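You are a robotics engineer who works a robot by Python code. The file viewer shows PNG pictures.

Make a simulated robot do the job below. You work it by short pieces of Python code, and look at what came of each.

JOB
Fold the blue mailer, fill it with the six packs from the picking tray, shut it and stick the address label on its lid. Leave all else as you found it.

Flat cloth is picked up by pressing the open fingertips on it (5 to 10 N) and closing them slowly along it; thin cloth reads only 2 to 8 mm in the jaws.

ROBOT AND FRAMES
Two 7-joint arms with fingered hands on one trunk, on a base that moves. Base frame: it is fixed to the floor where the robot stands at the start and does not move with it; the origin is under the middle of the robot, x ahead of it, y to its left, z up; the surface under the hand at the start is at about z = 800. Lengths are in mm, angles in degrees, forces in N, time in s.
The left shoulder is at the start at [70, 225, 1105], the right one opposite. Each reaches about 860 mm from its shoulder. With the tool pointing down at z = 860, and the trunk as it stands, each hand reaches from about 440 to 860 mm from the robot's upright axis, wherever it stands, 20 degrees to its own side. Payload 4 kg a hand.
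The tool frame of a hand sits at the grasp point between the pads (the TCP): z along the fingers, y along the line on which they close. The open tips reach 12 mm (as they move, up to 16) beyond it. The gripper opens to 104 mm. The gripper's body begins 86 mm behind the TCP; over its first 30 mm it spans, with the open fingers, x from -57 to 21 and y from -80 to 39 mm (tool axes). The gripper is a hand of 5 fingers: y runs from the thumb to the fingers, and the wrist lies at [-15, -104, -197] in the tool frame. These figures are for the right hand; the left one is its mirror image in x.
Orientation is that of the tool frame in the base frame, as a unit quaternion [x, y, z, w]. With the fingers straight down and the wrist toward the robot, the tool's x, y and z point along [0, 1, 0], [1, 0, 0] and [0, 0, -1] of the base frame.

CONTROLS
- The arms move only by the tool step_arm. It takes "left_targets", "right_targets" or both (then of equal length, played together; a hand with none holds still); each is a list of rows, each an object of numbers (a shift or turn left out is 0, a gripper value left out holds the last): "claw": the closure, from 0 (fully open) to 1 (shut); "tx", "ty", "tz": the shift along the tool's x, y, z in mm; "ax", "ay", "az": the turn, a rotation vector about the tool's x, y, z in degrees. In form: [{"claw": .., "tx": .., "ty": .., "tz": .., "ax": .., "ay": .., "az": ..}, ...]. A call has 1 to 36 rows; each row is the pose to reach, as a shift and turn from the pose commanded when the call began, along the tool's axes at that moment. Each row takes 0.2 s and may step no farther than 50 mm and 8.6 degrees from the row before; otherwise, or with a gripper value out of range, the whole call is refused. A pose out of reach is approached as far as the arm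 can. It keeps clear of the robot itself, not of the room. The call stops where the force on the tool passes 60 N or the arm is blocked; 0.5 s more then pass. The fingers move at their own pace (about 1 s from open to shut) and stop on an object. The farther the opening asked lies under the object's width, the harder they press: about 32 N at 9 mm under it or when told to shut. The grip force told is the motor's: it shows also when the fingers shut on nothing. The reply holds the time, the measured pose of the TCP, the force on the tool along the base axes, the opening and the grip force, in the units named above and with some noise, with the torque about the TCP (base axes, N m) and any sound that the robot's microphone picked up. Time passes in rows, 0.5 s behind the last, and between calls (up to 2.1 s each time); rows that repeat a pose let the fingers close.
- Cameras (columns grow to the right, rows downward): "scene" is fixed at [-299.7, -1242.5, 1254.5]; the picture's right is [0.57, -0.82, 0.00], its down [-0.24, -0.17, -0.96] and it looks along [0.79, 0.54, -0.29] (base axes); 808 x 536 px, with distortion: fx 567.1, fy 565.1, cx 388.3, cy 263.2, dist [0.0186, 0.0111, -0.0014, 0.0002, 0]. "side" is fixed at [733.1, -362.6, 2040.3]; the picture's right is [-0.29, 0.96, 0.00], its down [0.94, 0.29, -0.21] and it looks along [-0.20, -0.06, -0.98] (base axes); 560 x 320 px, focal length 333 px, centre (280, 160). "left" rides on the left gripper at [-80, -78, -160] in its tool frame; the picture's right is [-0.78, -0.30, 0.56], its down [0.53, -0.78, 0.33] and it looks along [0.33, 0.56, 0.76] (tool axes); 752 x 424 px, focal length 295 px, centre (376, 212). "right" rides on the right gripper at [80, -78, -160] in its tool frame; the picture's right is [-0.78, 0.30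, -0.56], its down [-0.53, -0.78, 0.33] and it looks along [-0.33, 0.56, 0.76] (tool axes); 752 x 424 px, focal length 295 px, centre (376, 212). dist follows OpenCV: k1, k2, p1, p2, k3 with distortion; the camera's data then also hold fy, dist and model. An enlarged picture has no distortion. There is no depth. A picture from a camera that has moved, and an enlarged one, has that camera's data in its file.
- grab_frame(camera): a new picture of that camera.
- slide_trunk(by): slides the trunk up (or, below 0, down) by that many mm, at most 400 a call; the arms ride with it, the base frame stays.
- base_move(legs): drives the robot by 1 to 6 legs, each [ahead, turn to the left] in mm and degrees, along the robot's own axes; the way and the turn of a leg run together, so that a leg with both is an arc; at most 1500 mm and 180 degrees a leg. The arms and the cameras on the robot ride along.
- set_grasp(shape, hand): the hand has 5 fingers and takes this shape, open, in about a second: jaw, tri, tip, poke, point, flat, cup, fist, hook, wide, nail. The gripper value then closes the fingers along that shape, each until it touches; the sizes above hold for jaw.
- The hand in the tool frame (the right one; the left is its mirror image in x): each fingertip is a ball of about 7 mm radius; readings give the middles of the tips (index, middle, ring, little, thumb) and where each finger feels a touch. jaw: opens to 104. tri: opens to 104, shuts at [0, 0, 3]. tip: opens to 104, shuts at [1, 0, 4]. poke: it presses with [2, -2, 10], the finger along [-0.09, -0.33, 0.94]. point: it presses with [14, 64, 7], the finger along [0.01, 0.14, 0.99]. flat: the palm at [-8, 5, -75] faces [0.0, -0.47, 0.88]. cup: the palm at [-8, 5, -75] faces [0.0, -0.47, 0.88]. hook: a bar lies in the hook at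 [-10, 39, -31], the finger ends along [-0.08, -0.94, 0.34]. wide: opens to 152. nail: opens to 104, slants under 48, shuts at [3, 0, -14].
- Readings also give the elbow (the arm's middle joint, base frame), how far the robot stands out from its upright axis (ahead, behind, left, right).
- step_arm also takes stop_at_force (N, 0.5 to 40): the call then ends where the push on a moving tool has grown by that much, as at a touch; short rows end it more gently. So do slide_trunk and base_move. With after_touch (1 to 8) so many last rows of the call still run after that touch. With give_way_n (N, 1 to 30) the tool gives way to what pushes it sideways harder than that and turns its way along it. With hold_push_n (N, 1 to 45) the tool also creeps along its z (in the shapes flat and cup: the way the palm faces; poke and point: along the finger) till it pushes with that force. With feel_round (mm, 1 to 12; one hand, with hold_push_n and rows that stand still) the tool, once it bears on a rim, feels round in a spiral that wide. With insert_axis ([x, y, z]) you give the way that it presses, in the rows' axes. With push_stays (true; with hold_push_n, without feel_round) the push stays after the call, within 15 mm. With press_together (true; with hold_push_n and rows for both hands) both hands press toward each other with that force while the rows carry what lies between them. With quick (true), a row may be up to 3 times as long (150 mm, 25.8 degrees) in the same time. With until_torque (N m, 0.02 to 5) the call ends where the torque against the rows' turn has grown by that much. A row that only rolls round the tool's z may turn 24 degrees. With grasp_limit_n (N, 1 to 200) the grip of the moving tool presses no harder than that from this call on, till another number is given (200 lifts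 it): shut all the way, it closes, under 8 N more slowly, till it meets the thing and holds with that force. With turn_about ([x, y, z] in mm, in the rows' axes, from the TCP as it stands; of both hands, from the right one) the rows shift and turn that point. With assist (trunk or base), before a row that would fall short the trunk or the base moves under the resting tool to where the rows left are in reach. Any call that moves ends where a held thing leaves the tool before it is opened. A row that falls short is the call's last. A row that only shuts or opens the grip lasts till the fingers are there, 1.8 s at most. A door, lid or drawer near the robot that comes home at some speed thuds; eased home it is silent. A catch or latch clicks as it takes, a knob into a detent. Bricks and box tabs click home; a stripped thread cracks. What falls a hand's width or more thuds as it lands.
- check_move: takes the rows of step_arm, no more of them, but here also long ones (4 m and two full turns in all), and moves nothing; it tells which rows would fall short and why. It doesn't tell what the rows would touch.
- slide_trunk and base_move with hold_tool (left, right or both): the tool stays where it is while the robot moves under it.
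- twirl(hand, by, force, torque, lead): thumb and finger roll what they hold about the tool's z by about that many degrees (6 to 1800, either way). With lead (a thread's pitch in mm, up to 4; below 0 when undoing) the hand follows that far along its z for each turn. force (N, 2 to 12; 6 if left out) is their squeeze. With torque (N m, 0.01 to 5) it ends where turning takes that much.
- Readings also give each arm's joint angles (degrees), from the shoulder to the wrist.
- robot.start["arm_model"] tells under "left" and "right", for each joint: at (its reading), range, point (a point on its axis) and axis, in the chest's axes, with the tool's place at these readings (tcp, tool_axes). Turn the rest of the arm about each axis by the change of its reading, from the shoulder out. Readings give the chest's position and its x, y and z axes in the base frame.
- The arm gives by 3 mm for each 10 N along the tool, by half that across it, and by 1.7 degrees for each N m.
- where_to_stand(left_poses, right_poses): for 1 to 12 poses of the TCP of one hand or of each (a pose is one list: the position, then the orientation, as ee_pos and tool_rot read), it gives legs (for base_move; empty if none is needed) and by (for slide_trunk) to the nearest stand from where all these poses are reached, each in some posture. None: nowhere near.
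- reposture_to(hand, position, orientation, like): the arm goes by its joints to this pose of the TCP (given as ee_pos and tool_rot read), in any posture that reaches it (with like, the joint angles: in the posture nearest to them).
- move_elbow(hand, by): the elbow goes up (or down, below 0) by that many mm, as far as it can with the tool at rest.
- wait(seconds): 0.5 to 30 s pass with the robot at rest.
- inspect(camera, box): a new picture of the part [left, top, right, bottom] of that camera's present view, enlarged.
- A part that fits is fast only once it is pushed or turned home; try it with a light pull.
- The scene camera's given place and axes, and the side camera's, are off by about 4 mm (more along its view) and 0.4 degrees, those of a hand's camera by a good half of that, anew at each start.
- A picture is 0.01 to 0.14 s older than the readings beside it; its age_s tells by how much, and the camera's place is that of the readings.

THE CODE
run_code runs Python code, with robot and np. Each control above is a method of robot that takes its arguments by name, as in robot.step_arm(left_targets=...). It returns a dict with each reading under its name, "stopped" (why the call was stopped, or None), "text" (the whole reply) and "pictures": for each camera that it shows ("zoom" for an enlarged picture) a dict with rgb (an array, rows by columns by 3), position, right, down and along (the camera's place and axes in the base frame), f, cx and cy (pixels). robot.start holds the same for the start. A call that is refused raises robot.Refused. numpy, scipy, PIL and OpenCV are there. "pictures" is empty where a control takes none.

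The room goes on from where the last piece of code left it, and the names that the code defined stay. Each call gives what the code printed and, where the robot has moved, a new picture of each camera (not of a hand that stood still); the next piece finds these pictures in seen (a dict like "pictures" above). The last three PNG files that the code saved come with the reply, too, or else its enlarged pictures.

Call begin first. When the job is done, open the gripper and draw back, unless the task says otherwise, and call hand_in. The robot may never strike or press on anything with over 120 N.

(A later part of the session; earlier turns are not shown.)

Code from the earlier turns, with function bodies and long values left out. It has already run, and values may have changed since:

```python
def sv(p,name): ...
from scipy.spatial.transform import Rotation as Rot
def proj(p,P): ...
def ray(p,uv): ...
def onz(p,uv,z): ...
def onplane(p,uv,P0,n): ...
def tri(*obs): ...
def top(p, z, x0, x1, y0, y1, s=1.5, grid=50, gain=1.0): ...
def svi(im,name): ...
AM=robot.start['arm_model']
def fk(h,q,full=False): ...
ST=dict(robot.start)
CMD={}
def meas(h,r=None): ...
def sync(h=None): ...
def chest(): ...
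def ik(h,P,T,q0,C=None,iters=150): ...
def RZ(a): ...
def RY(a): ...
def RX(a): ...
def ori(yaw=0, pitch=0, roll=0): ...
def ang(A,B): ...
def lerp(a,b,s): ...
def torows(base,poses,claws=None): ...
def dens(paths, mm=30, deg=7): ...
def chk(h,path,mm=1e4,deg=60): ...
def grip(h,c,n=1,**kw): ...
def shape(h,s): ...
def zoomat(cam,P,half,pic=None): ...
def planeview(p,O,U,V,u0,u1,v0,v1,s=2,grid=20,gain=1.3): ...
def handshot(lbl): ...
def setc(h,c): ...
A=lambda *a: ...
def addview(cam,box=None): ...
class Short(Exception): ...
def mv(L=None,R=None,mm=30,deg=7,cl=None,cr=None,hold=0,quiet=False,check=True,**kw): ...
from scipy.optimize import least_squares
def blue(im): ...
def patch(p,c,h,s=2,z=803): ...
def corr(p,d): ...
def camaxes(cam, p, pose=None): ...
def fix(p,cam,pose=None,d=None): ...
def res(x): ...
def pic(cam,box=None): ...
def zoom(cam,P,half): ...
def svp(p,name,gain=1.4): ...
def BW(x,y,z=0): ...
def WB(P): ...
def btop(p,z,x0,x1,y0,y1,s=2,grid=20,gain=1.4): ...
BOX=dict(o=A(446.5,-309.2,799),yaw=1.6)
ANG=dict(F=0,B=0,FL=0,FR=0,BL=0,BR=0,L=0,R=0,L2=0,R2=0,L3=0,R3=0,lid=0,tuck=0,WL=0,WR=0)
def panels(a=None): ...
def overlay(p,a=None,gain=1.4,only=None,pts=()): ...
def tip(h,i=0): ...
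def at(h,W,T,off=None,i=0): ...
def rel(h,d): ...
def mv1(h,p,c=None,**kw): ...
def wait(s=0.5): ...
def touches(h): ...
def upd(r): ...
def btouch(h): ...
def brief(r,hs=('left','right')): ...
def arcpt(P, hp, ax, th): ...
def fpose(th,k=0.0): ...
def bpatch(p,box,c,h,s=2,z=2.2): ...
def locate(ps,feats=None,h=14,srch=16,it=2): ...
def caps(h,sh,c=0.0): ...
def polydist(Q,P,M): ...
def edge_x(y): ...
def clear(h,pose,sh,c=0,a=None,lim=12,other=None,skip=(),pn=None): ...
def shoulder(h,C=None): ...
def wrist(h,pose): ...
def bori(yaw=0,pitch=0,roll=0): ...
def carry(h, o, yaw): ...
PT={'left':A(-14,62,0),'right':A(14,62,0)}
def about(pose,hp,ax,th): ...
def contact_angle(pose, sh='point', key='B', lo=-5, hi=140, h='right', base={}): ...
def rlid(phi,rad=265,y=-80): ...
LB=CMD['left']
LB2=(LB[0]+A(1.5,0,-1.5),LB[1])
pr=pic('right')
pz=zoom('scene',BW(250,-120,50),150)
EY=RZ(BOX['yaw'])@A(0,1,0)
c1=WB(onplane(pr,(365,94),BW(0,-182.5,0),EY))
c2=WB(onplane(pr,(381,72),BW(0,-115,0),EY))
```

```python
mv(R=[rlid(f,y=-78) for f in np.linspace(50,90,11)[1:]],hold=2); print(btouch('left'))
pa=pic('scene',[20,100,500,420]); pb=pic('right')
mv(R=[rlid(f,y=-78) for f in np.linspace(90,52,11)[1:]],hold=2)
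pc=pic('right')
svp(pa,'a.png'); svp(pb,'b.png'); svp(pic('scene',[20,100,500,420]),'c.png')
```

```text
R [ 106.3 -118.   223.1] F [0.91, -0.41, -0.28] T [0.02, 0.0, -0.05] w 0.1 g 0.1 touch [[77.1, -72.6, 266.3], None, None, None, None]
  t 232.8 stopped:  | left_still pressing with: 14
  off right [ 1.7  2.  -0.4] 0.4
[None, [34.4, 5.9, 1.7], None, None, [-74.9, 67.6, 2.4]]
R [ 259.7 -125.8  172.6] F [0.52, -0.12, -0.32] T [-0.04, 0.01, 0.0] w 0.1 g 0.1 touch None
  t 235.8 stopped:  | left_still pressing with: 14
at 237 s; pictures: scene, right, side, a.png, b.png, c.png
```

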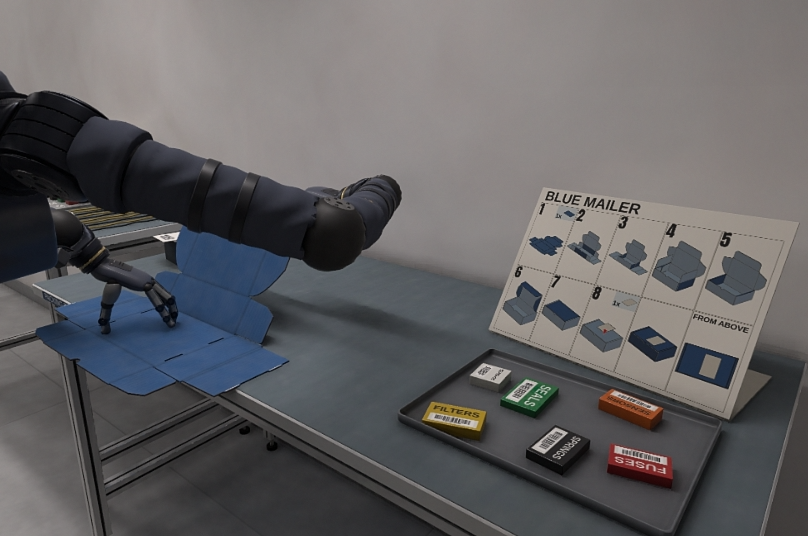

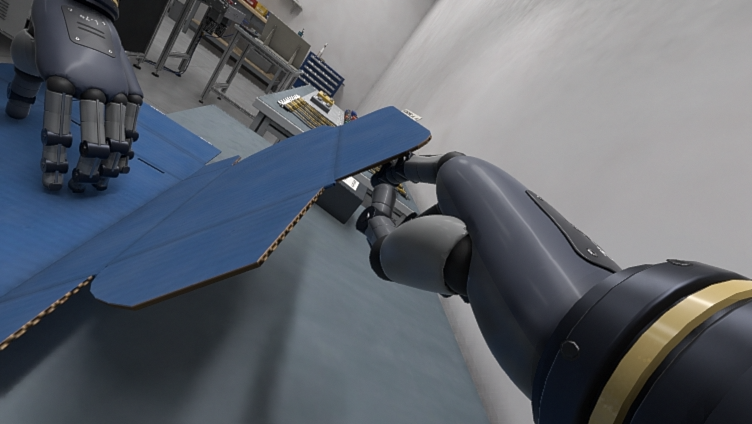

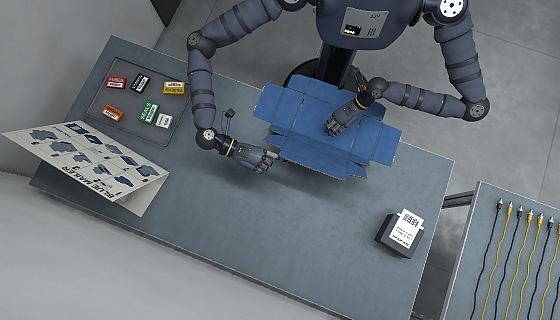

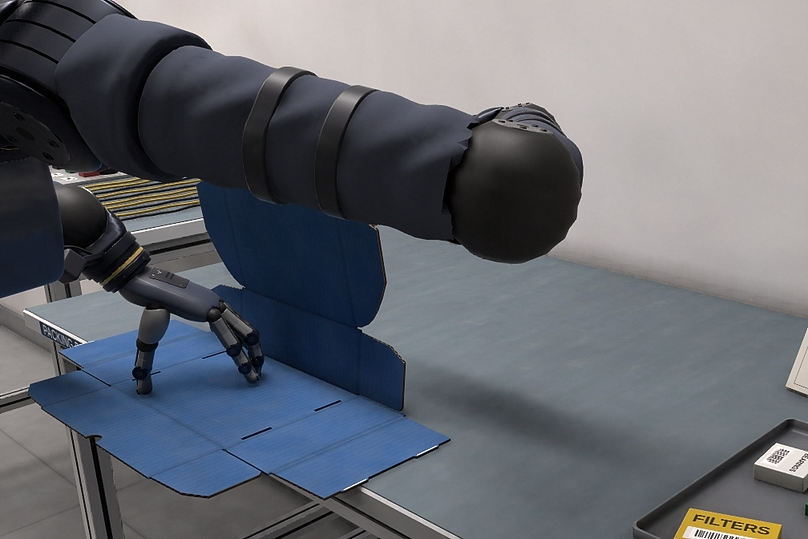

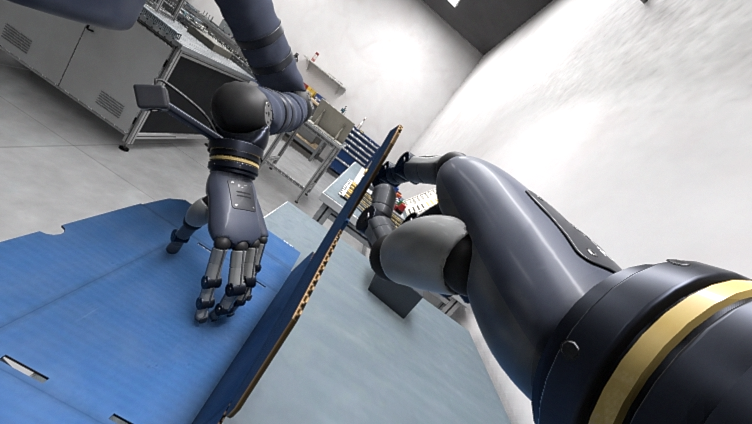

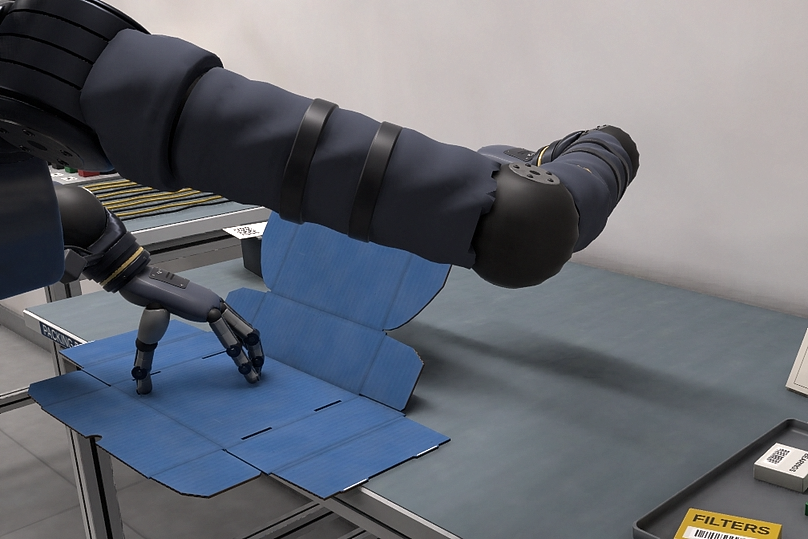

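```python
def ppt(name,x,y,z=1.5,a=None):
    M=panels(a)[name][1]; return (M@A(x,y,z,1))[:3]
def fit(obs,keys,prior=None):
    # obs: (picture, panel, (x,y,z), pixel)
    def setp(v):
        for k,x in zip(keys,v):
            if k=='x': BOX['o'][0]=x
            elif k=='y': BOX['o'][1]=x
            elif k=='yaw': BOX['yaw']=x
            else: ANG[k]=float(x)
    BOX['o']=np.array(BOX['o'],float)
    v0=[BOX['o'][0] if k=='x' else BOX['o'][1] if k=='y' else BOX['yaw'] if k=='yaw' else ANG[k] for k in keys]
    def f(v):
        setp(v); pn=panels(); out=[]
        for p,n,q,uv in obs:
            P=(pn[n][1]@np.r_[q,1])[:3]; d=(P-p['position'])@p['along']; out+=list((proj(p,P)-np.array(uv))*d/p['f'])
        return np.r_[out,(np.array(v)-v0)*0.01]
    s=least_squares(f,v0,loss='soft_l1'); e=f(s.x)
    print({k:round(float(x),1) for k,x in zip(keys,s.x)},'res mm',np.hypot(*e[:2*len(obs)].reshape(-1,2).T).round(1))
ps=pic('scene',[20,100,500,420])
fit([(pa,'BR',(141,-200,3),(401,358)),(pa,'lid',(159,-115,3),(359,327)),(pa,'WR',(228,-182.5,3),(381,289)),(pa,'WR',(288,-182.5,3),(377,226))],['B','lid'])
fit([(ps,'BR',(141,-200,3),(422,363)),(ps,'lid',(159,-115,3),(384,330)),(ps,'WR',(228,-182.5,3),(444,286)),(pc,'WR',(228,-182.5,3),(134,306)),(pc,'WR',(288,-182.5,3),(257,262)),(pc,'lid',(319,-115,3),(330,182))],['B','lid'])
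svi(overlay(ps),'a.png')
LH=(BW(-10,35,15),bori(-65))
def rback(phi,rad=108,y=-80,hd=None):
    a=np.radians(phi); s=np.clip((phi-50)/65,0,1)
    return at('right',BW(81.5+rad*np.cos(a)+9*np.sin(a),y,1.5+rad*np.sin(a)-9*np.cos(a)),bori(125-10*s,35-20*s),PT['right'])
for f in(45,55,70,90,105,118):
    p=rback(f); print(f,round(np.linalg.norm(wrist('right',p)-shoulder('right'))),clear('right',p,'point',a={'B':max(f,57),'lid':3},lim=20,other=(LH,'jaw',.5)),clear('left',LH,'jaw',.5,a={'B':max(f,57),'lid':3},lim=20,skip=('base','table')))
```

```text
{'B': 80.5, 'lid': 13.9} res mm [3.9 4.1 8.2 2. ]
{'B': 52.3, 'lid': 6.4} res mm [0.9 2.9 2.8 4.4 1.3 1.9]
45 594 {} {}
55 571 {'thumb/lid': 20, 'index/lid': 6, 'thumb/WR': 20, 'index/WR': 13, 'palm/WR': 17} {}
70 525 {'thumb/lid': 16, 'index/lid': 2, 'thumb/WR': 16, 'index/WR': 13} {}
90 464 {'thumb/lid': 18, 'index/lid': 2, 'thumb/WR': 18, 'index/WR': 19} {}
105 420 {'thumb/lid': 19, 'index/lid': 2, 'thumb/WR': 19} {'ring/B': 17, 'little/B': 1, 'palm/B': 19, 'ring/lid': 13, 'little/lid': -2, 'flange/lid': 18, 'palm/lid': 2, 'wrist/lid': 7, 'wrist/tuck': 9, 'flange/WL': 18, 'wrist/WL': 5}
118 389 {'index/lid': 2} {'ring/B': 0, 'little/B': -8, 'middle/B': 17, 'palm/B': 14, 'ring/lid': -10, 'little/lid': -5, 'index/lid': 18, 'flange/lid': -30, 'middle/lid': 3, 'palm/lid': -16, 'wrist/lid': -30, 'cam/lid': 17, 'flange/tuck': -19, 'wrist/tuck': -26, 'cam/tuck': 18, 'flange/WL': -34, 'palm/WL': 3, 'wrist/WL': -33, 'cam/WL': 17}
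at 239 s; pictures: a.png
```

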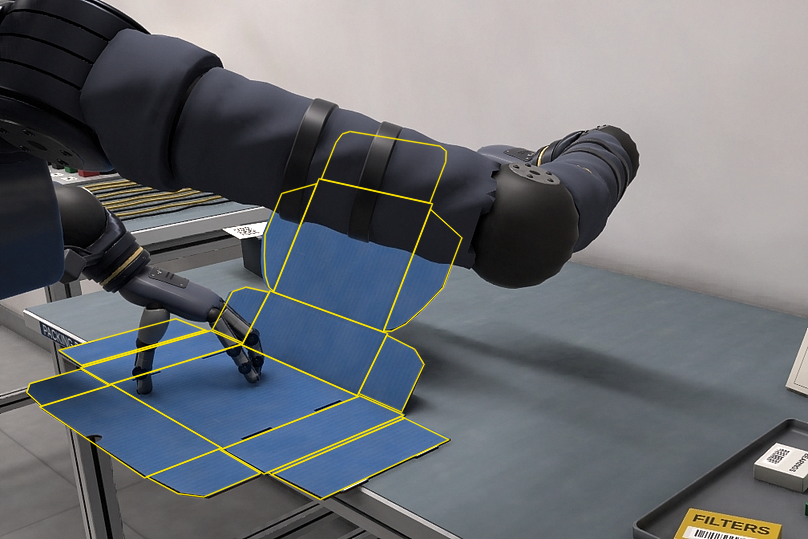

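```python
for nm,pose,sh,c in (('now',meas('left'),'jaw',0),('point',at('left',BW(15,-20,10),bori(-25,8),PT['left']),'point',0),('jaw.5',(BW(-20,0,15),bori(-20)),'jaw',.5)):
    print(nm,round(np.linalg.norm(wrist('left',pose)-shoulder('left'))),[clear('left',pose,sh,c,a={'B':b,'lid':8},lim=15,skip=('base','table')) for b in(112,122)])
```

```text
now 297 [{'thumb/F': 4, 'ring/B': 8, 'little/B': -5, 'ring/lid': 9, 'little/lid': -4, 'palm/lid': 2}, {'thumb/F': 4, 'ring/B': -4, 'little/B': -9, 'index/B': 15, 'middle/B': 6, 'ring/lid': -10, 'little/lid': -3, 'index/lid': 6, 'flange/lid': -12, 'middle/lid': -2, 'palm/lid': -16, 'wrist/lid': -8, 'flange/tuck': -17, 'wrist/tuck': -31, 'flange/WL': -4, 'wrist/WL': -1}]
point 289 [{}, {'palm/lid': 7}]
jaw.5 309 [{'ring/B': 12, 'little/B': 2, 'ring/lid': 7, 'little/lid': 2, 'middle/lid': 13, 'palm/lid': 3}, {'ring/B': -1, 'little/B': -10, 'index/B': 11, 'middle/B': 5, 'ring/lid': -10, 'little/lid': -9, 'index/lid': -3, 'flange/lid': -9, 'middle/lid': -8, 'palm/lid': -16, 'wrist/lid': 3, 'flange/tuck': -13, 'wrist/tuck': -27}]
at 239 s; pictures: none, as the robot has not moved
```

```python
def lift_off(h,dz=25):
    # leave a pressing hold: the commanded pose may lie deeper than the measured one
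    r=upd(robot.step_arm(**{h+'_targets':torows(meas(h),[(meas(h)[0]+A(0,0,d),meas(h)[1]) for d in(dz/3,2*dz/3,dz,dz)])})); sync(h); return r
def press(h,pose,n=12,over=14,depth=24):
    mv1(h,(pose[0]+A(0,0,over),pose[1]),quiet=True)
    r=mv1(h,rel(h,[0,0,-depth]),mm=1.5,stop_at_force=3,quiet=True)
    if not r['stopped']: raise Short('no touch')
    r=mv1(h,[CMD[h]]*5,hold_push_n=n,push_stays=True); return r
def pathclear(h,path,sh,c=0,a=None,lim=5,skip=(),other=None):
    D=dens({h:path},12,4)[h]; worst={}; pn=panels(a)
    for p in D:
        for k,v in clear(h,p,sh,c,lim=lim,skip=skip,pn=pn,other=other).items(): worst[k]=min(v,worst.get(k,99))
    return worst
path=[rlid(42,y=-78),rback(40,rad=180),rback(43)]
print(pathclear('right',path,'point'))
mv(R=path,mm=20)
lift_off('left',45); shape('left','point')
LH=at('left',BW(3,-20,10),bori(-25,10),PT['left'])
mv(L=(LH[0]+A(0,0,35),LH[1]),quiet=True)
press('left',LH,12)
for f0,f1 in((43,85),(85,118)):
    mv(R=[rback(f) for f in np.linspace(f0,f1,11)[1:]],hold=2); print(btouch('left'))
pa=pic('scene',[20,100,500,420]); svi(overlay(pa,{'B':116,'lid':8}),'a.png')
```

```text
{}
R [ 206.7 -111.5   31.6] F [0.0, 0.0, -0.7] T [-0.06, 0.0, 0.03] w 0.1 g 0.1 touch [[179.3, -101.8, 100.4], None, None, None, None]
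  t 243.9 stopped:  | left_still pressing with: 14
  off right [-0.3  2.1 -1.4] 0.4
L [-47.8  17.5  -4.7] F [-1.6, 1.62, 7.75] T [-0.44, -0.44, -0.08] w 0.0 g 0.1 touch [[1.8, -21.6, 4.0], None, None, None, None]
  t 253.0 stopped:  | left_still pressing with: 12
  off left [ 0.1  1.3 -0.5] 1.2
R [ 140.  -117.9   82.5] F [1.67, -0.08, -0.93] T [-0.02, -0.03, -0.11] w 96.2 g 0.1 touch [[93.4, -70.9, 106.6], None, None, None, None]
  t 255.7 stopped:  | left_still pressing with: 12
  off right [ 0.4  4.3 -0.4] 0.5
[[4.2, -23.8, 3.3], None, None, None, None]
R [  77.2 -125.6   84.9] F [1.54, -0.12, 0.55] T [0.04, 0.05, -0.11] w 0.2 g 0.0 touch [[30.9, -71.3, 97.4], None, None, None, None]
  t 258.4 stopped:  | left_still pressing with: 12
  off right [ 0.7  2.7 -0.1] 0.6
[[3.7, -22.9, 2.9], None, None, None, None]
at 258 s; pictures: scene, right, left, side, a.png
```

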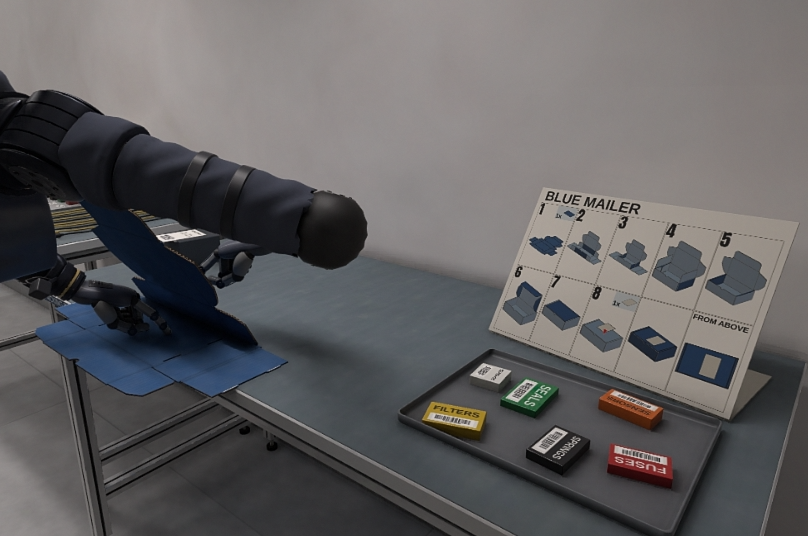

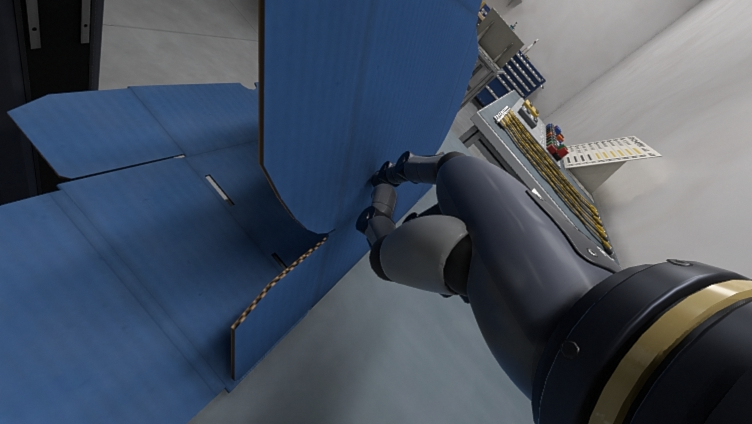

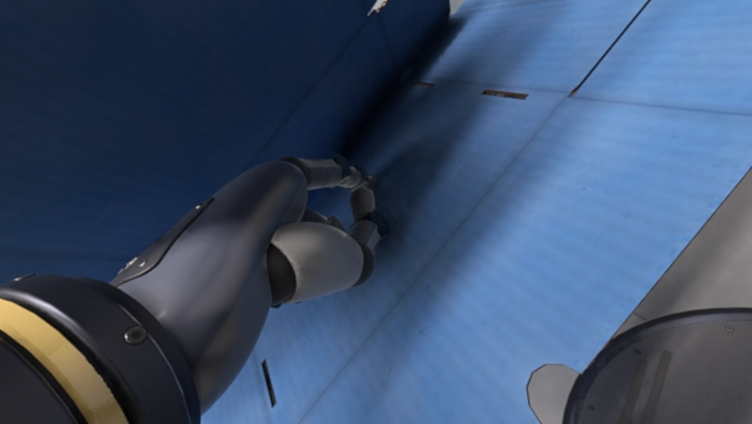

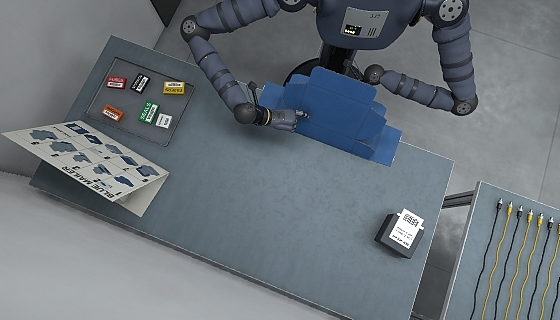

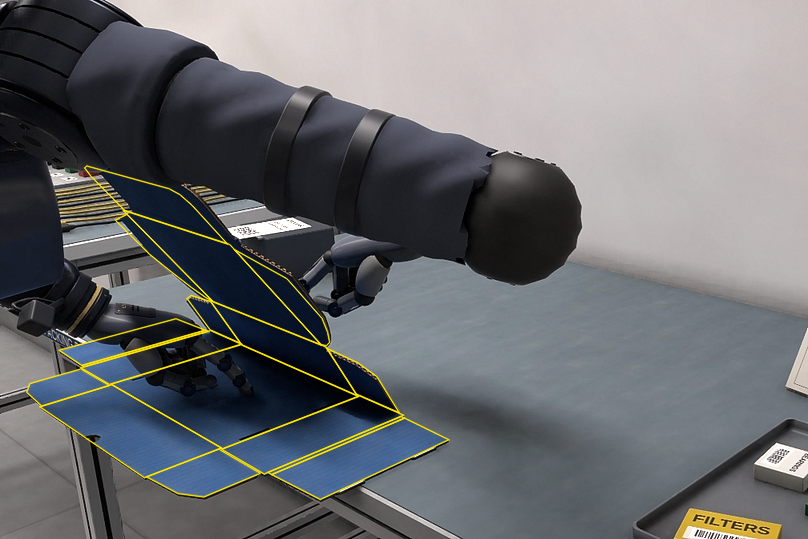

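```python
wait(2)
mv(R=[rback(f) for f in np.linspace(118,68,11)[1:]],hold=2)
pa=pic('scene',[20,100,500,420]); svi(overlay(pa,{'B':88,'lid':5}),'a.png')
wait(8)
pb=pic('scene',[20,100,500,420]); svi(overlay(pb,{'B':88,'lid':5}),'b.png')
```

```text
R [ 170.2 -115.7   67.6] F [0.12, -0.51, -0.01] T [0.0, 0.01, 0.0] w 95.9 g 0.1 touch None
  t 263.5 stopped:  | left_still pressing with: 12
  off right [-0.5  2.6 -0.2] 0.6
at 271 s; pictures: scene, right, side, a.png, b.png
```

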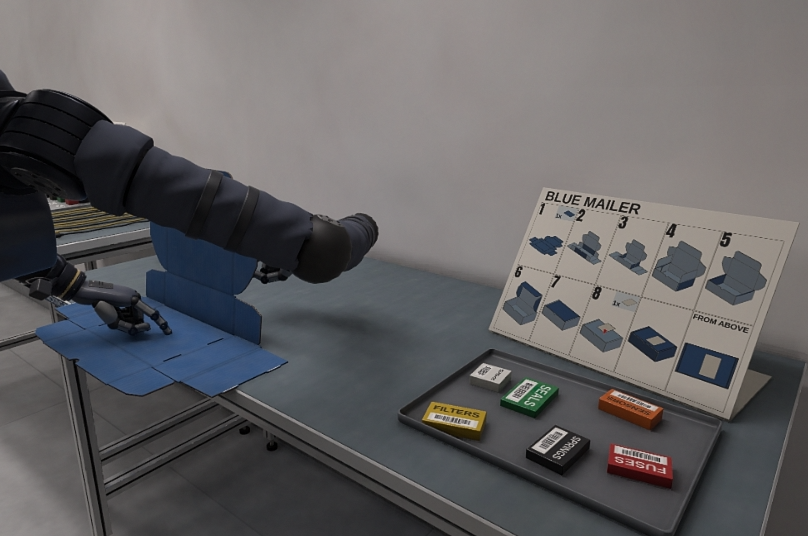

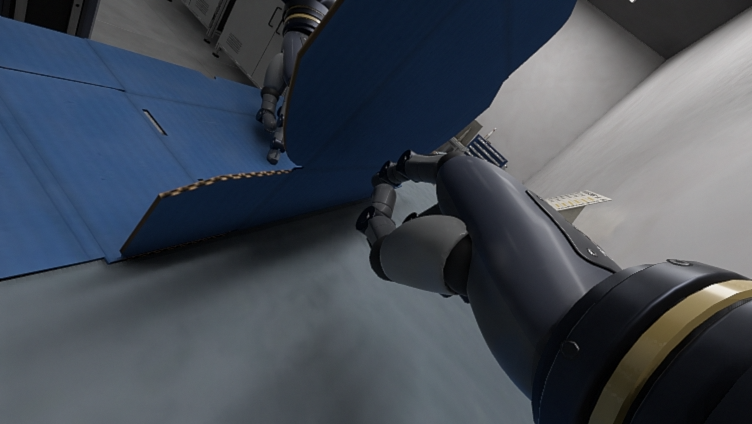

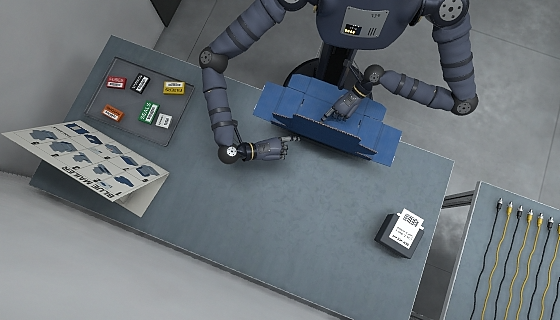

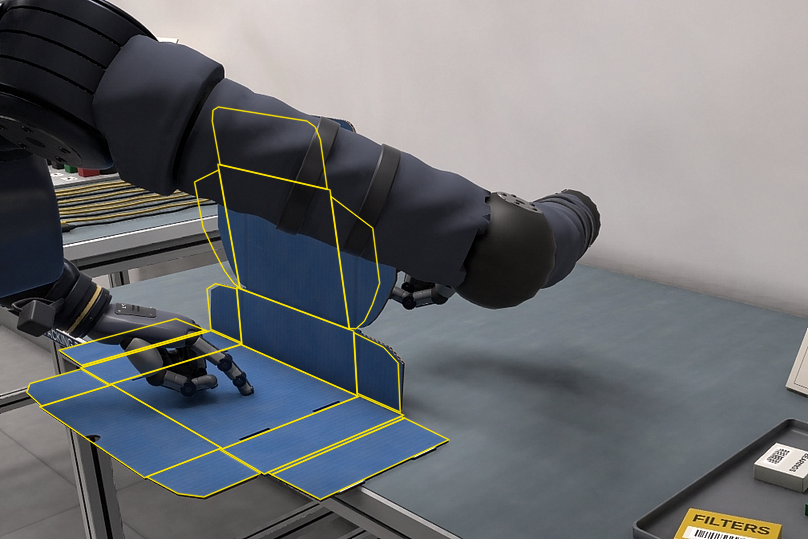

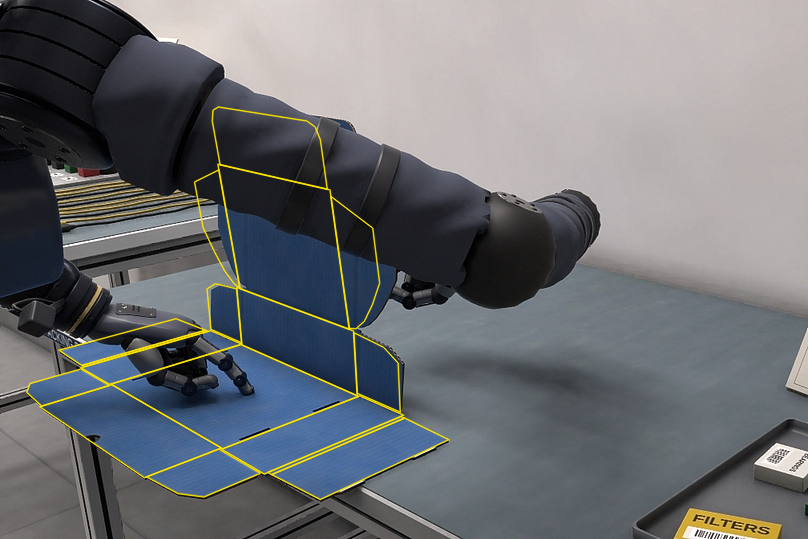

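```python
mv(R=[rback(f) for f in np.linspace(68,122.5,14)[1:]],hold=4)
mv(R=[rback(f) for f in np.linspace(122.5,70,11)[1:]],hold=2)
p=rback(70); mv(R=[(p[0]+RZ(BOX['yaw'])@A(20,-150,10),p[1]),(BW(120,-330,130),bori(50,10))],mm=25)
pa=pic('scene',[20,100,500,420]); svi(overlay(pa,{'B':89,'lid':0}),'a.png')
pb=pic('right');svi(overlay(pb,{'B':89,'lid':0}),'b.png')
```

```text
R [  69.5 -126.6   81.9] F [1.34, 0.12, 0.61] T [0.05, 0.07, -0.04] w 0.0 g 0.0 touch [[24.0, -73.2, 95.7], None, None, None, None]
  t 274.9 stopped:  | left_still pressing with: 12
R [ 168.8 -117.5   70.2] F [-0.25, -0.07, 0.05] T [-0.03, -0.02, 0.05] w 0.0 g 0.1 touch None
  t 277.7 stopped:  | left_still pressing with: 12
R [ 118.9 -327.4  130.6] F [-0.6, -0.1, 0.2] T [-0.03, -0.01, 0.0] w 0.0 g 0.1 touch None
  t 281.8 stopped:  | left_still pressing with: 12
  off right [-0.9  2.7  0.6] 0.4
at 282 s; pictures: scene, right, left, side, a.png, b.png
```

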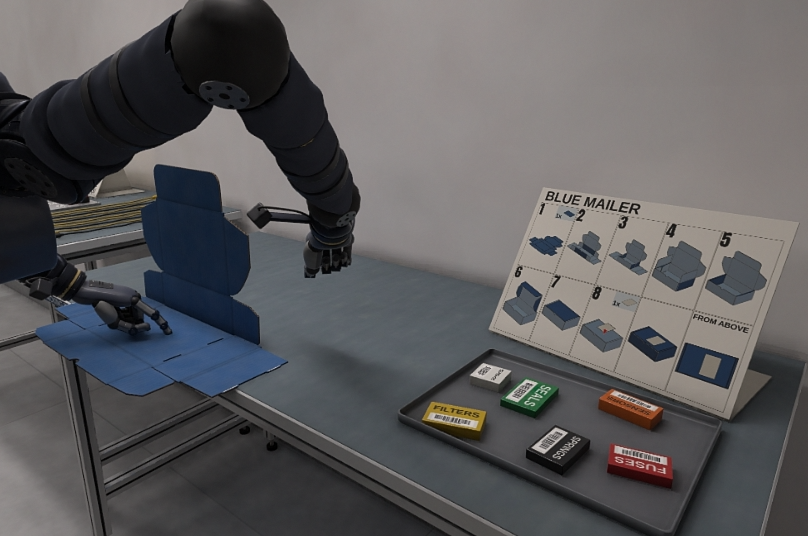

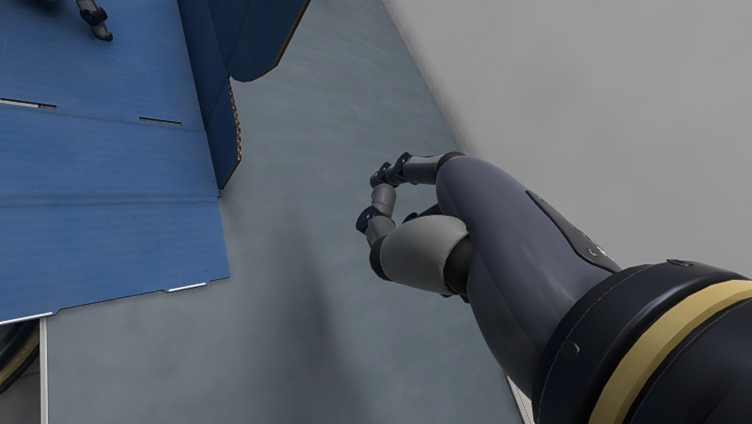

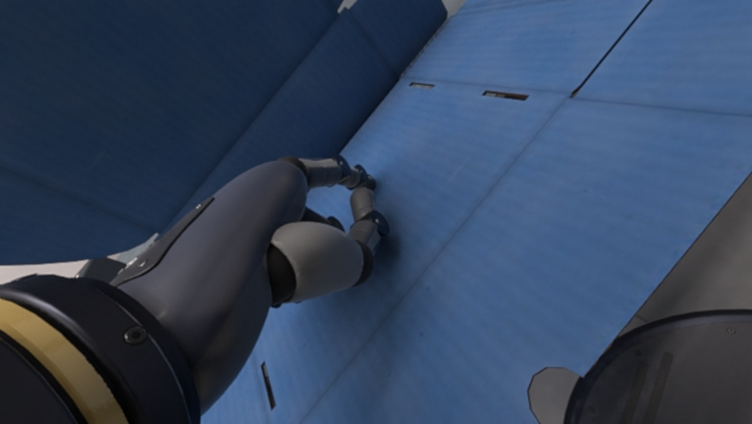

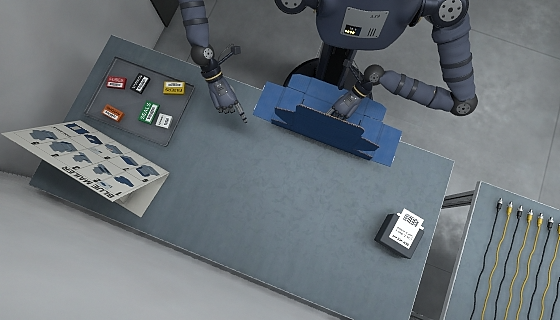

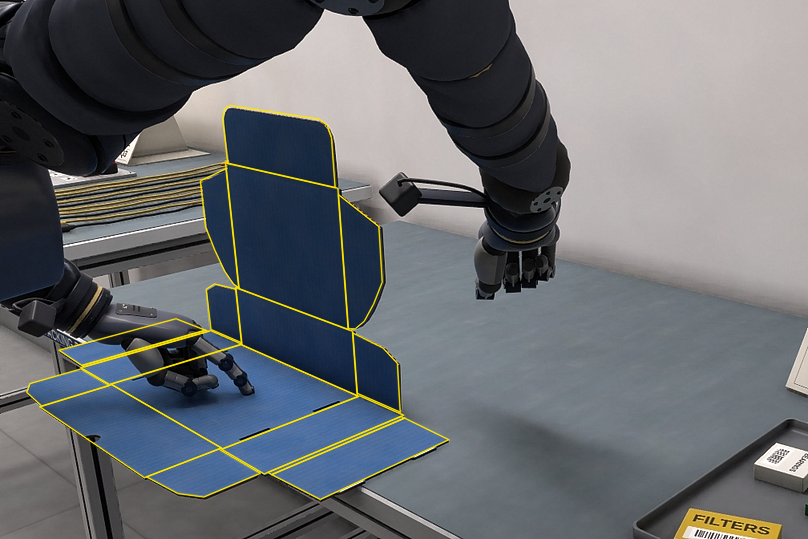

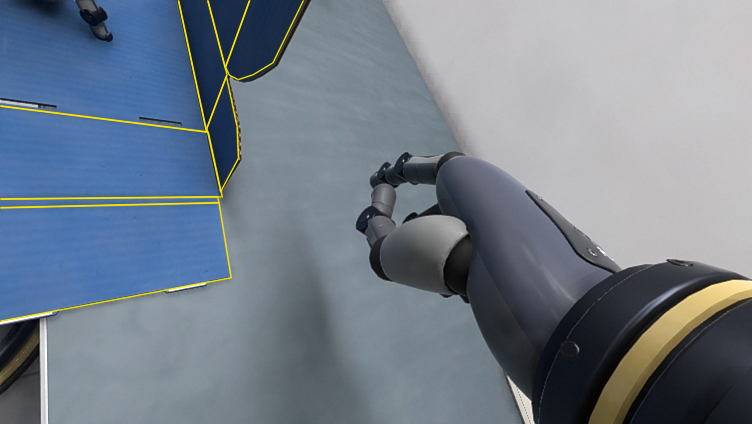

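```python
ANG.update(B=89,lid=0)
lift_off('left',50)
mv(L=(BW(-20,200,110),bori(-40,5)),quiet=True)
r=upd(robot.base_move(legs=[[0,-12],[-185,0]])); sync(); print(ST['chest position'],ST['robot x, y, heading'])
LH=at('left',BW(-3,-15,10),bori(-78,5),PT['left'])
def rfront(phi,rad=57,y=-45):
    a=np.radians(phi); s=np.clip(phi/100,0,1)
    return at('right',BW(-81.5-rad*np.cos(a)-9*np.sin(a),y,1.5+rad*np.sin(a)-9*np.cos(a)),bori(30-10*s,48-38*s),PT['right'])
for f in(-12,0,20,45,70,90,110,123):
    p=rfront(f); print(f,round(np.linalg.norm(wrist('right',p)-shoulder('right'))),clear('right',p,'point',a={'F':max(f,0)},lim=15,other=(LH,'point')),clear('left',LH,'point',a={'F':max(f,0)},lim=15,skip=('base','table')))
p=rfront(-14); PRE=[(p[0]+A(-50,-80,90),p[1]),(p[0]+A(-50,-20,0),p[1]),p]
print(pathclear('right',PRE,'point',lim=15))
chk('right',PRE+[rfront(f) for f in(0,45,90,123)])
```

```text
Traceback (most recent call last):
  File "code44", line 4, in <module>
    mv(L=(BW(-20,200,110),bori(-40,5)),quiet=True)
    ~~^^^^^^^^^^^^^^^^^^^^^^^^^^^^^^^^^^^^^^^^^^^^
  File "code12", line 23, in mv
    if 'every row is in reach' not in t: raise Short('not moved (row offset %d): '%i+t)
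                                         ^^^^^^^^^^^^^^^^^^^^^^^^^^^^^^^^^^^^^^^^^^^^^^
Short: not moved (row offset 0): left hand would fall short: row 3, 4, 5 (row 3: joint 4 at its end (1 is at the shoulder); short by 29.0 mm and 2.0 degrees; another posture of the arm reaches the last pose; with assist the robot looks for a place from which the rows are in reach)
left fingertips at the last pose, as now bent (base frame): [[314.0, -159.0, 916.0], [278.0, -90.0, 967.0], [288.0, -77.0, 973.0], [295.0, -68.0, 977.0], [288.0, -138.0, 940.0]]
at 283 s; pictures: scene, left, side
```

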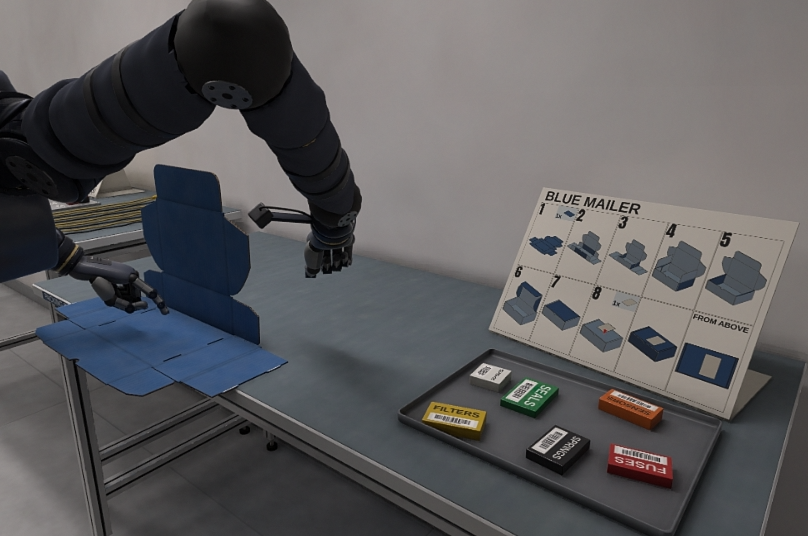

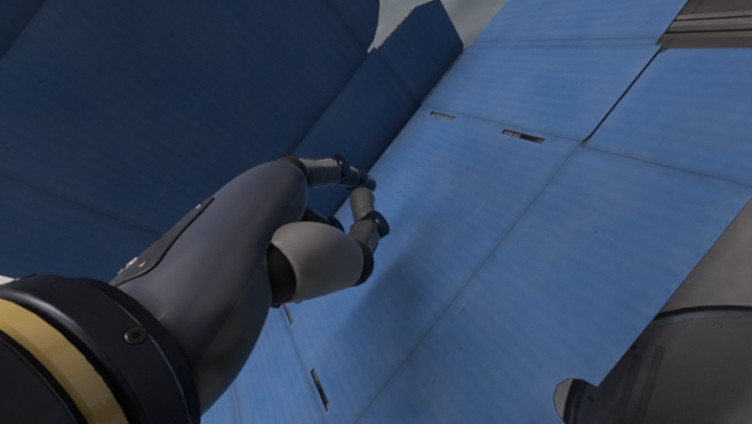

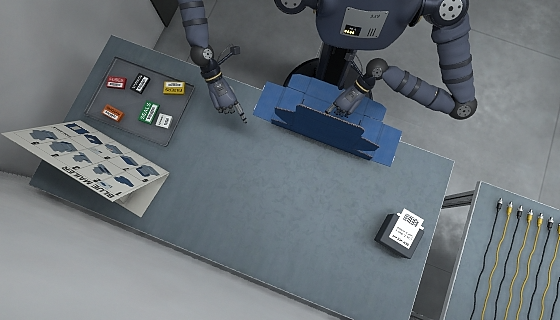

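```python
r=upd(robot.base_move(legs=[[-100,0],[0,-12],[-90,0]])); sync(); print(ST['chest position'],ST['robot x, y, heading'])
LH=at('left',BW(-3,-15,10),bori(-78,5),PT['left'])
def rfront(phi,rad=57,y=-45):
    a=np.radians(phi); s=np.clip(phi/100,0,1)
    return at('right',BW(-81.5-rad*np.cos(a)-9*np.sin(a),y,1.5+rad*np.sin(a)-9*np.cos(a)),bori(30-10*s,48-38*s),PT['right'])
for f in(-12,0,20,45,70,90,110,123):
    p=rfront(f); print(f,round(np.linalg.norm(wrist('right',p)-shoulder('right'))),clear('right',p,'point',a={'F':max(f,0)},lim=15,other=(LH,'point')),clear('left',LH,'point',a={'F':max(f,0)},lim=15,skip=('base','table')))
p=rfront(-22); PRE=[(p[0]+A(-10,-200,130),bori(40,30)),(p[0]+A(-60,-50,10),p[1]),(p[0]+A(-50,-20,0),p[1]),p]
print(pathclear('right',PRE,'point',lim=25))
chk('right',PRE+[rfront(f) for f in(0,45,90,123)])
PL=[(LH[0]+A(-20,20,60),LH[1]),(LH[0]+A(0,0,14),LH[1])]
print(pathclear('left',PL,'point',lim=20)); chk('left',PL)
```

```text
[-238.0, -334.6, 1184.6] [-240.8, -338.5, -1.6]
-12 416 {'ring/F': 8, 'little/F': 9, 'index/F': 3, 'middle/F': 7, 'palm/F': 13, 'ring/FR': 11, 'little/FR': 10, 'palm/FR': 14} {}
0 405 {'ring/F': 3, 'thumb/F': 13, 'little/F': 4, 'index/F': -7, 'middle/F': 2, 'ring/FR': 10, 'little/FR': 6} {}
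20 356 {'ring/F': 7, 'little/F': 9, 'index/F': -2, 'middle/F': 6, 'ring/FR': 14, 'little/FR': 10} {}
45 307 {'ring/F': 14, 'index/F': 0, 'middle/F': 13} {}
70 280 {'index/F': 0} {}
90 279 {'index/F': 0} {}
110 292 {'index/F': 0} {}
123 303 {'index/F': 0} {'thumb/F': 6}
{'index/FR': 6, 'index/F': 6, 'ring/F': 10, 'middle/F': 10, 'little/F': 11, 'palm/F': 8, 'ring/FR': 12, 'little/FR': 11, 'palm/FR': 8, 'middle/FR': 22}
every row is in reach
right fingertips at the last pose, as now bent (base frame): [[221.0, -345.0, 857.0], [152.0, -389.0, 902.0], [154.0, -404.0, 905.0], [155.0, -416.0, 910.0], [186.0, -350.0, 878.0]]
{'index/base': 14, 'index/table': 17}
every row is in reach
left fingertips at the last pose, as now bent (base frame): [[280.0, -319.0, 826.0], [293.0, -243.0, 877.0], [309.0, -239.0, 883.0], [321.0, -236.0, 887.0], [272.0, -287.0, 850.0]]
at 286 s; pictures: scene, right, left, side
```

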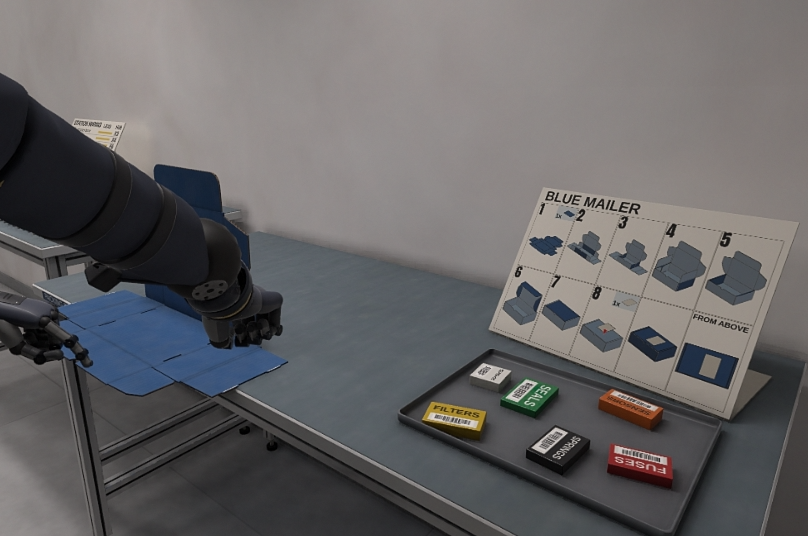

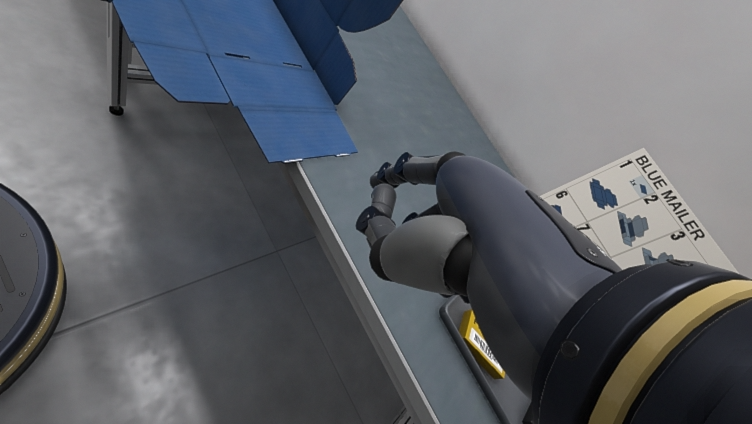

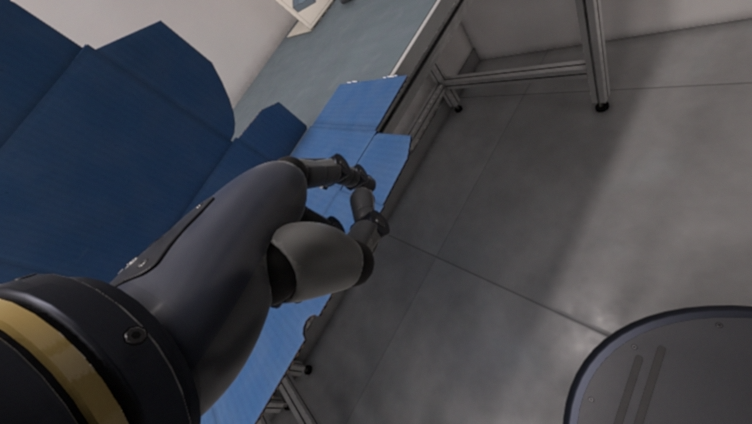

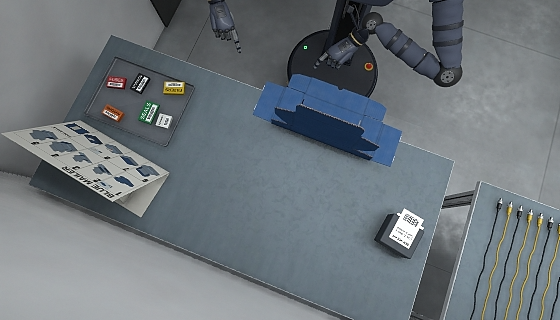

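```python
LH=at('left',BW(2,-15,10),bori(-78,5),PT['left'])
mv(L=(LH[0]+A(-20,20,60),LH[1]),quiet=True)
press('left',LH,16)
p=rfront(-22); PRE=[(p[0]+A(-45,-200,110),bori(40,35)),(p[0]+A(-65,-60,0),p[1]),(p[0]+A(-50,-20,0),p[1]),p]
print(pathclear('right',PRE,'point',lim=20))
mv(R=PRE,mm=25)
for f0,f1 in((-22,30),(30,80),(80,119)):
    mv(R=[rfront(f) for f in np.linspace(f0,f1,11)[1:]],hold=2); print(btouch('left'))
pa=pic('scene',[20,100,500,420]); svi(overlay(pa,{'F':119}),'a.png')
mv(R=[rfront(f) for f in np.linspace(119,70,8)[1:]],hold=2)
pb=pic('left'); svi(overlay(pb,{'F':87}),'b.png')
pc=pic('right'); svi(overlay(pc,{'F':87}),'c.png')
```

```text
L [ 2.2 45.8 -0.4] F [0.21, 3.77, 10.4] T [-0.84, 0.03, -0.06] w 96.1 g 0.0 touch [[0.7, -22.3, 3.4], None, None, None, None]
  t 294.1 stopped:  | left_still pressing with: 16
  off left [-1.1 -2.3 -3. ] 1.4
{'index/FR': 16, 'index/F': 8, 'ring/F': 10, 'little/F': 11, 'middle/F': 10, 'palm/F': 8, 'ring/FR': 12, 'little/FR': 11, 'palm/FR': 8}
Traceback (most recent call last):
  File "code46", line 7, in <module>
    mv(R=PRE,mm=25)
    ~~^^^^^^^^^^^^^
  File "code12", line 23, in mv
    if 'every row is in reach' not in t: raise Short('not moved (row offset %d): '%i+t)
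                                         ^^^^^^^^^^^^^^^^^^^^^^^^^^^^^^^^^^^^^^^^^^^^^^
Short: not moved (row offset 0): right hand would fall short: row 6, 7, 8, 9, 10, 11, 12, 13, 14, 15, 16, 17, 18, 19, 20, 21 (row 6: joint 3 at its end (1 is at the shoulder); short by 15.0 mm and 2.0 degrees; another posture of the arm reaches the last pose; with assist the robot looks for a place from which the rows are in reach)
right fingertips at the last pose, as now bent (base frame): [[149.0, -339.0, 774.0], [78.0, -398.0, 762.0], [81.0, -414.0, 763.0], [82.0, -427.0, 765.0], [110.0, -353.0, 769.0]]
at 294 s; pictures: scene, left, side
```

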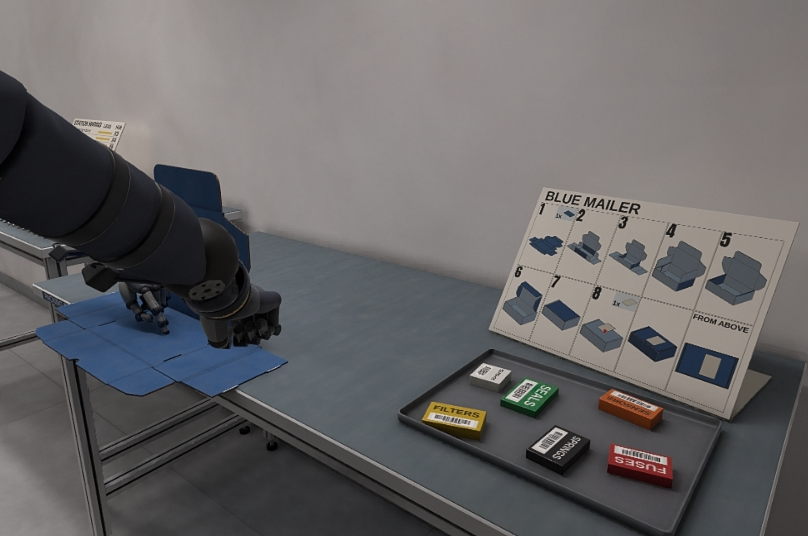

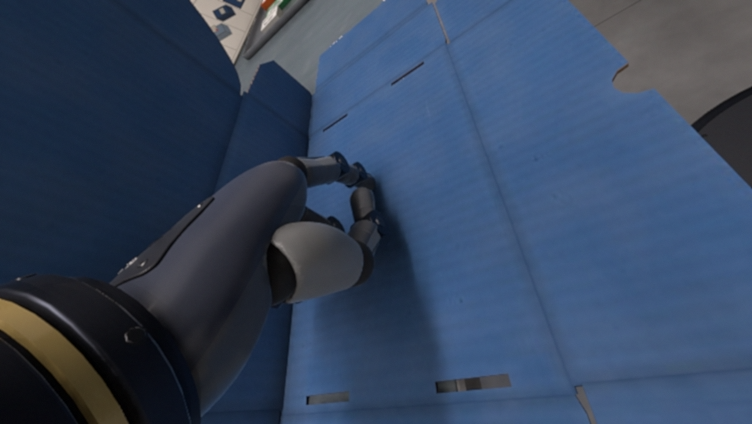

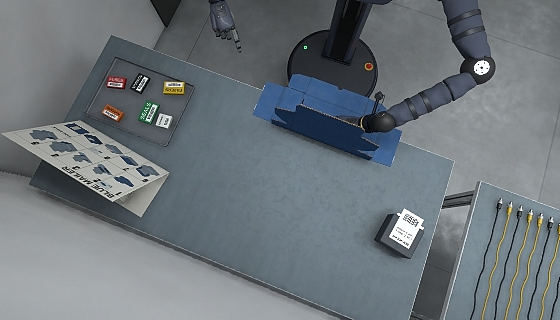

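```python
print(ST['right_joint angles'],ST['right_elbow'],ST['left_joint angles'],ST['left_gripper_width'],ST['left_fingertips'])
def elbow(h,q,C=None):
    c,Am=C or chest(); return c+Am@fk(h,q,True)[2][3]
def margin(h,q):
    rg=np.array(AM[h]['range']); return float(np.minimum(q-rg[:,0],rg[:,1]-q).min())
def postures(h,path,n=60,show=8,C=None):
    rng=np.random.default_rng(0); rg=np.array(AM[h]['range']); out=[]
    for k in range(n):
        q,e=ik(h,path[0][0],path[0][1],rng.uniform(rg[:,0]*0.8,rg[:,1]*0.8),C)
        if e>1: continue
        q0=q.copy(); m=margin(h,q); cur=path[0]
        for p in path[1:]:
            kk=max(1,int(ang(cur[1],p[1])/10),int(np.linalg.norm(cur[0]-p[0])/40))
            for s in range(1,kk+1):
                pp=lerp(cur,p,s/kk); q,e=ik(h,pp[0],pp[1],q,C,40); m=min(m,margin(h,q) if e<1 else -1)
            cur=p
        out.append((m,q0,q))
    out.sort(key=lambda x:-x[0])
    for m,q0,q in out[:show]: print(round(m),q0.round(),elbow(h,q0,C).round(),'->',q.round())
    return out
o=postures('right',PRE+[rfront(f) for f in(0,45,90,123)])
```

```text
[33.8, 112.5, -66.2, 124.8, 142.8, -16.2, -65.0] [-240.3, -870.9, 1286.7] [72.7, 39.7, -101.2, 84.8, 117.9, -34.6, -58.9] 96.1 [[-14.6, 64.3, -1.1], [8.5, -6.6, -57.3], [25.2, -8.3, -63.2], [37.6, -10.4, -67.5], [-17.6, 31.5, -27.0]]
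9 [ -1.  88. -67. 131. -93. -35. 139.] [-180. -891. 1158.] -> [ 17.  24. -56. 130.  -4. -84.  46.]
9 [  60.   87. -129.  131.  -91.  -38.  139.] [-167. -891. 1164.] -> [ 56.  34. -95. 130.   7. -83.  83.]
9 [  46.   88. -114.  131.  -92.  -37.  139.] [-171. -891. 1162.] -> [ 47.  34. -86. 130.   5. -84.  75.]
9 [  34.   88. -102.  131.  -92.  -37.  139.] [-173. -891. 1161.] -> [ 39.  33. -78. 130.   2. -85.  68.]
9 [ 13.  88. -81. 131. -92. -36. 139.] [-177. -891. 1159.] -> [ 25.  28. -64. 130.  -2. -85.  55.]
9 [-55.  52.   7. 131. -39.   7.  72.] [-338. -819. 1059.] -> [  3.  12. -41. 130. -10. -82.  26.]
9 [-56.  57.   5. 131.   5.   6.  29.] [-323. -835. 1073.] -> [-12. -11. -26. 130. -16. -75.  -3.]
0 [-49.  29.  15. 131.  96. -30. -71.] [-386. -723.  990.] -> [-18. -23. -20. 130. -17. -71. -16.]
at 294 s; pictures: none, as the robot has not moved
```

```python
FREE=(A(170,-760,980),ori(35,25))
mv(R=FREE,quiet=True)
r=upd(robot.reposture_to(hand='right',position=FREE[0].tolist(),orientation=Rot.from_matrix(FREE[1]).as_quat().tolist(),like=[30,90,-100,125,-100,-35,140])); sync('right'); brief(r); print(ST['right_joint angles'],ST['right_elbow'])
chk('right',PRE+[rfront(f) for f in(0,45,90,123)],mm=60,deg=15)
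```

```text
L [ 3.7 45.5 -0.7] F [-0.6, 2.3, 14.9] T [-1.05, 0.1, -0.1] w 96.1 g 0.0 touch [[1.1, -21.4, 2.9], None, None, None, None]
R [ -74.7 -463.3  179.5] F [-0.1, -0.1, 0.6] T [0.0, 0.0, -0.02] w 0.0 g 0.1 touch None
  t 300.2 stopped:  | left_still pressing with: 16
[66.6, 107.1, -87.4, 113.5, -22.2, 27.9, 98.1] [-255.8, -879.4, 1226.3]
right hand would fall short: row 16 (row 16: joint 5, 7 at its end (1 is at the shoulder); short by 11.0 mm and 1.0 degrees; another posture of the arm reaches the last pose; with assist the robot looks for a place from which the rows are in reach)
right fingertips at the last pose, as now bent (base frame): [[220.0, -345.0, 854.0], [152.0, -388.0, 899.0], [153.0, -403.0, 903.0], [154.0, -416.0, 908.0], [185.0, -350.0, 875.0]]
at 300 s; pictures: scene, right, side
```

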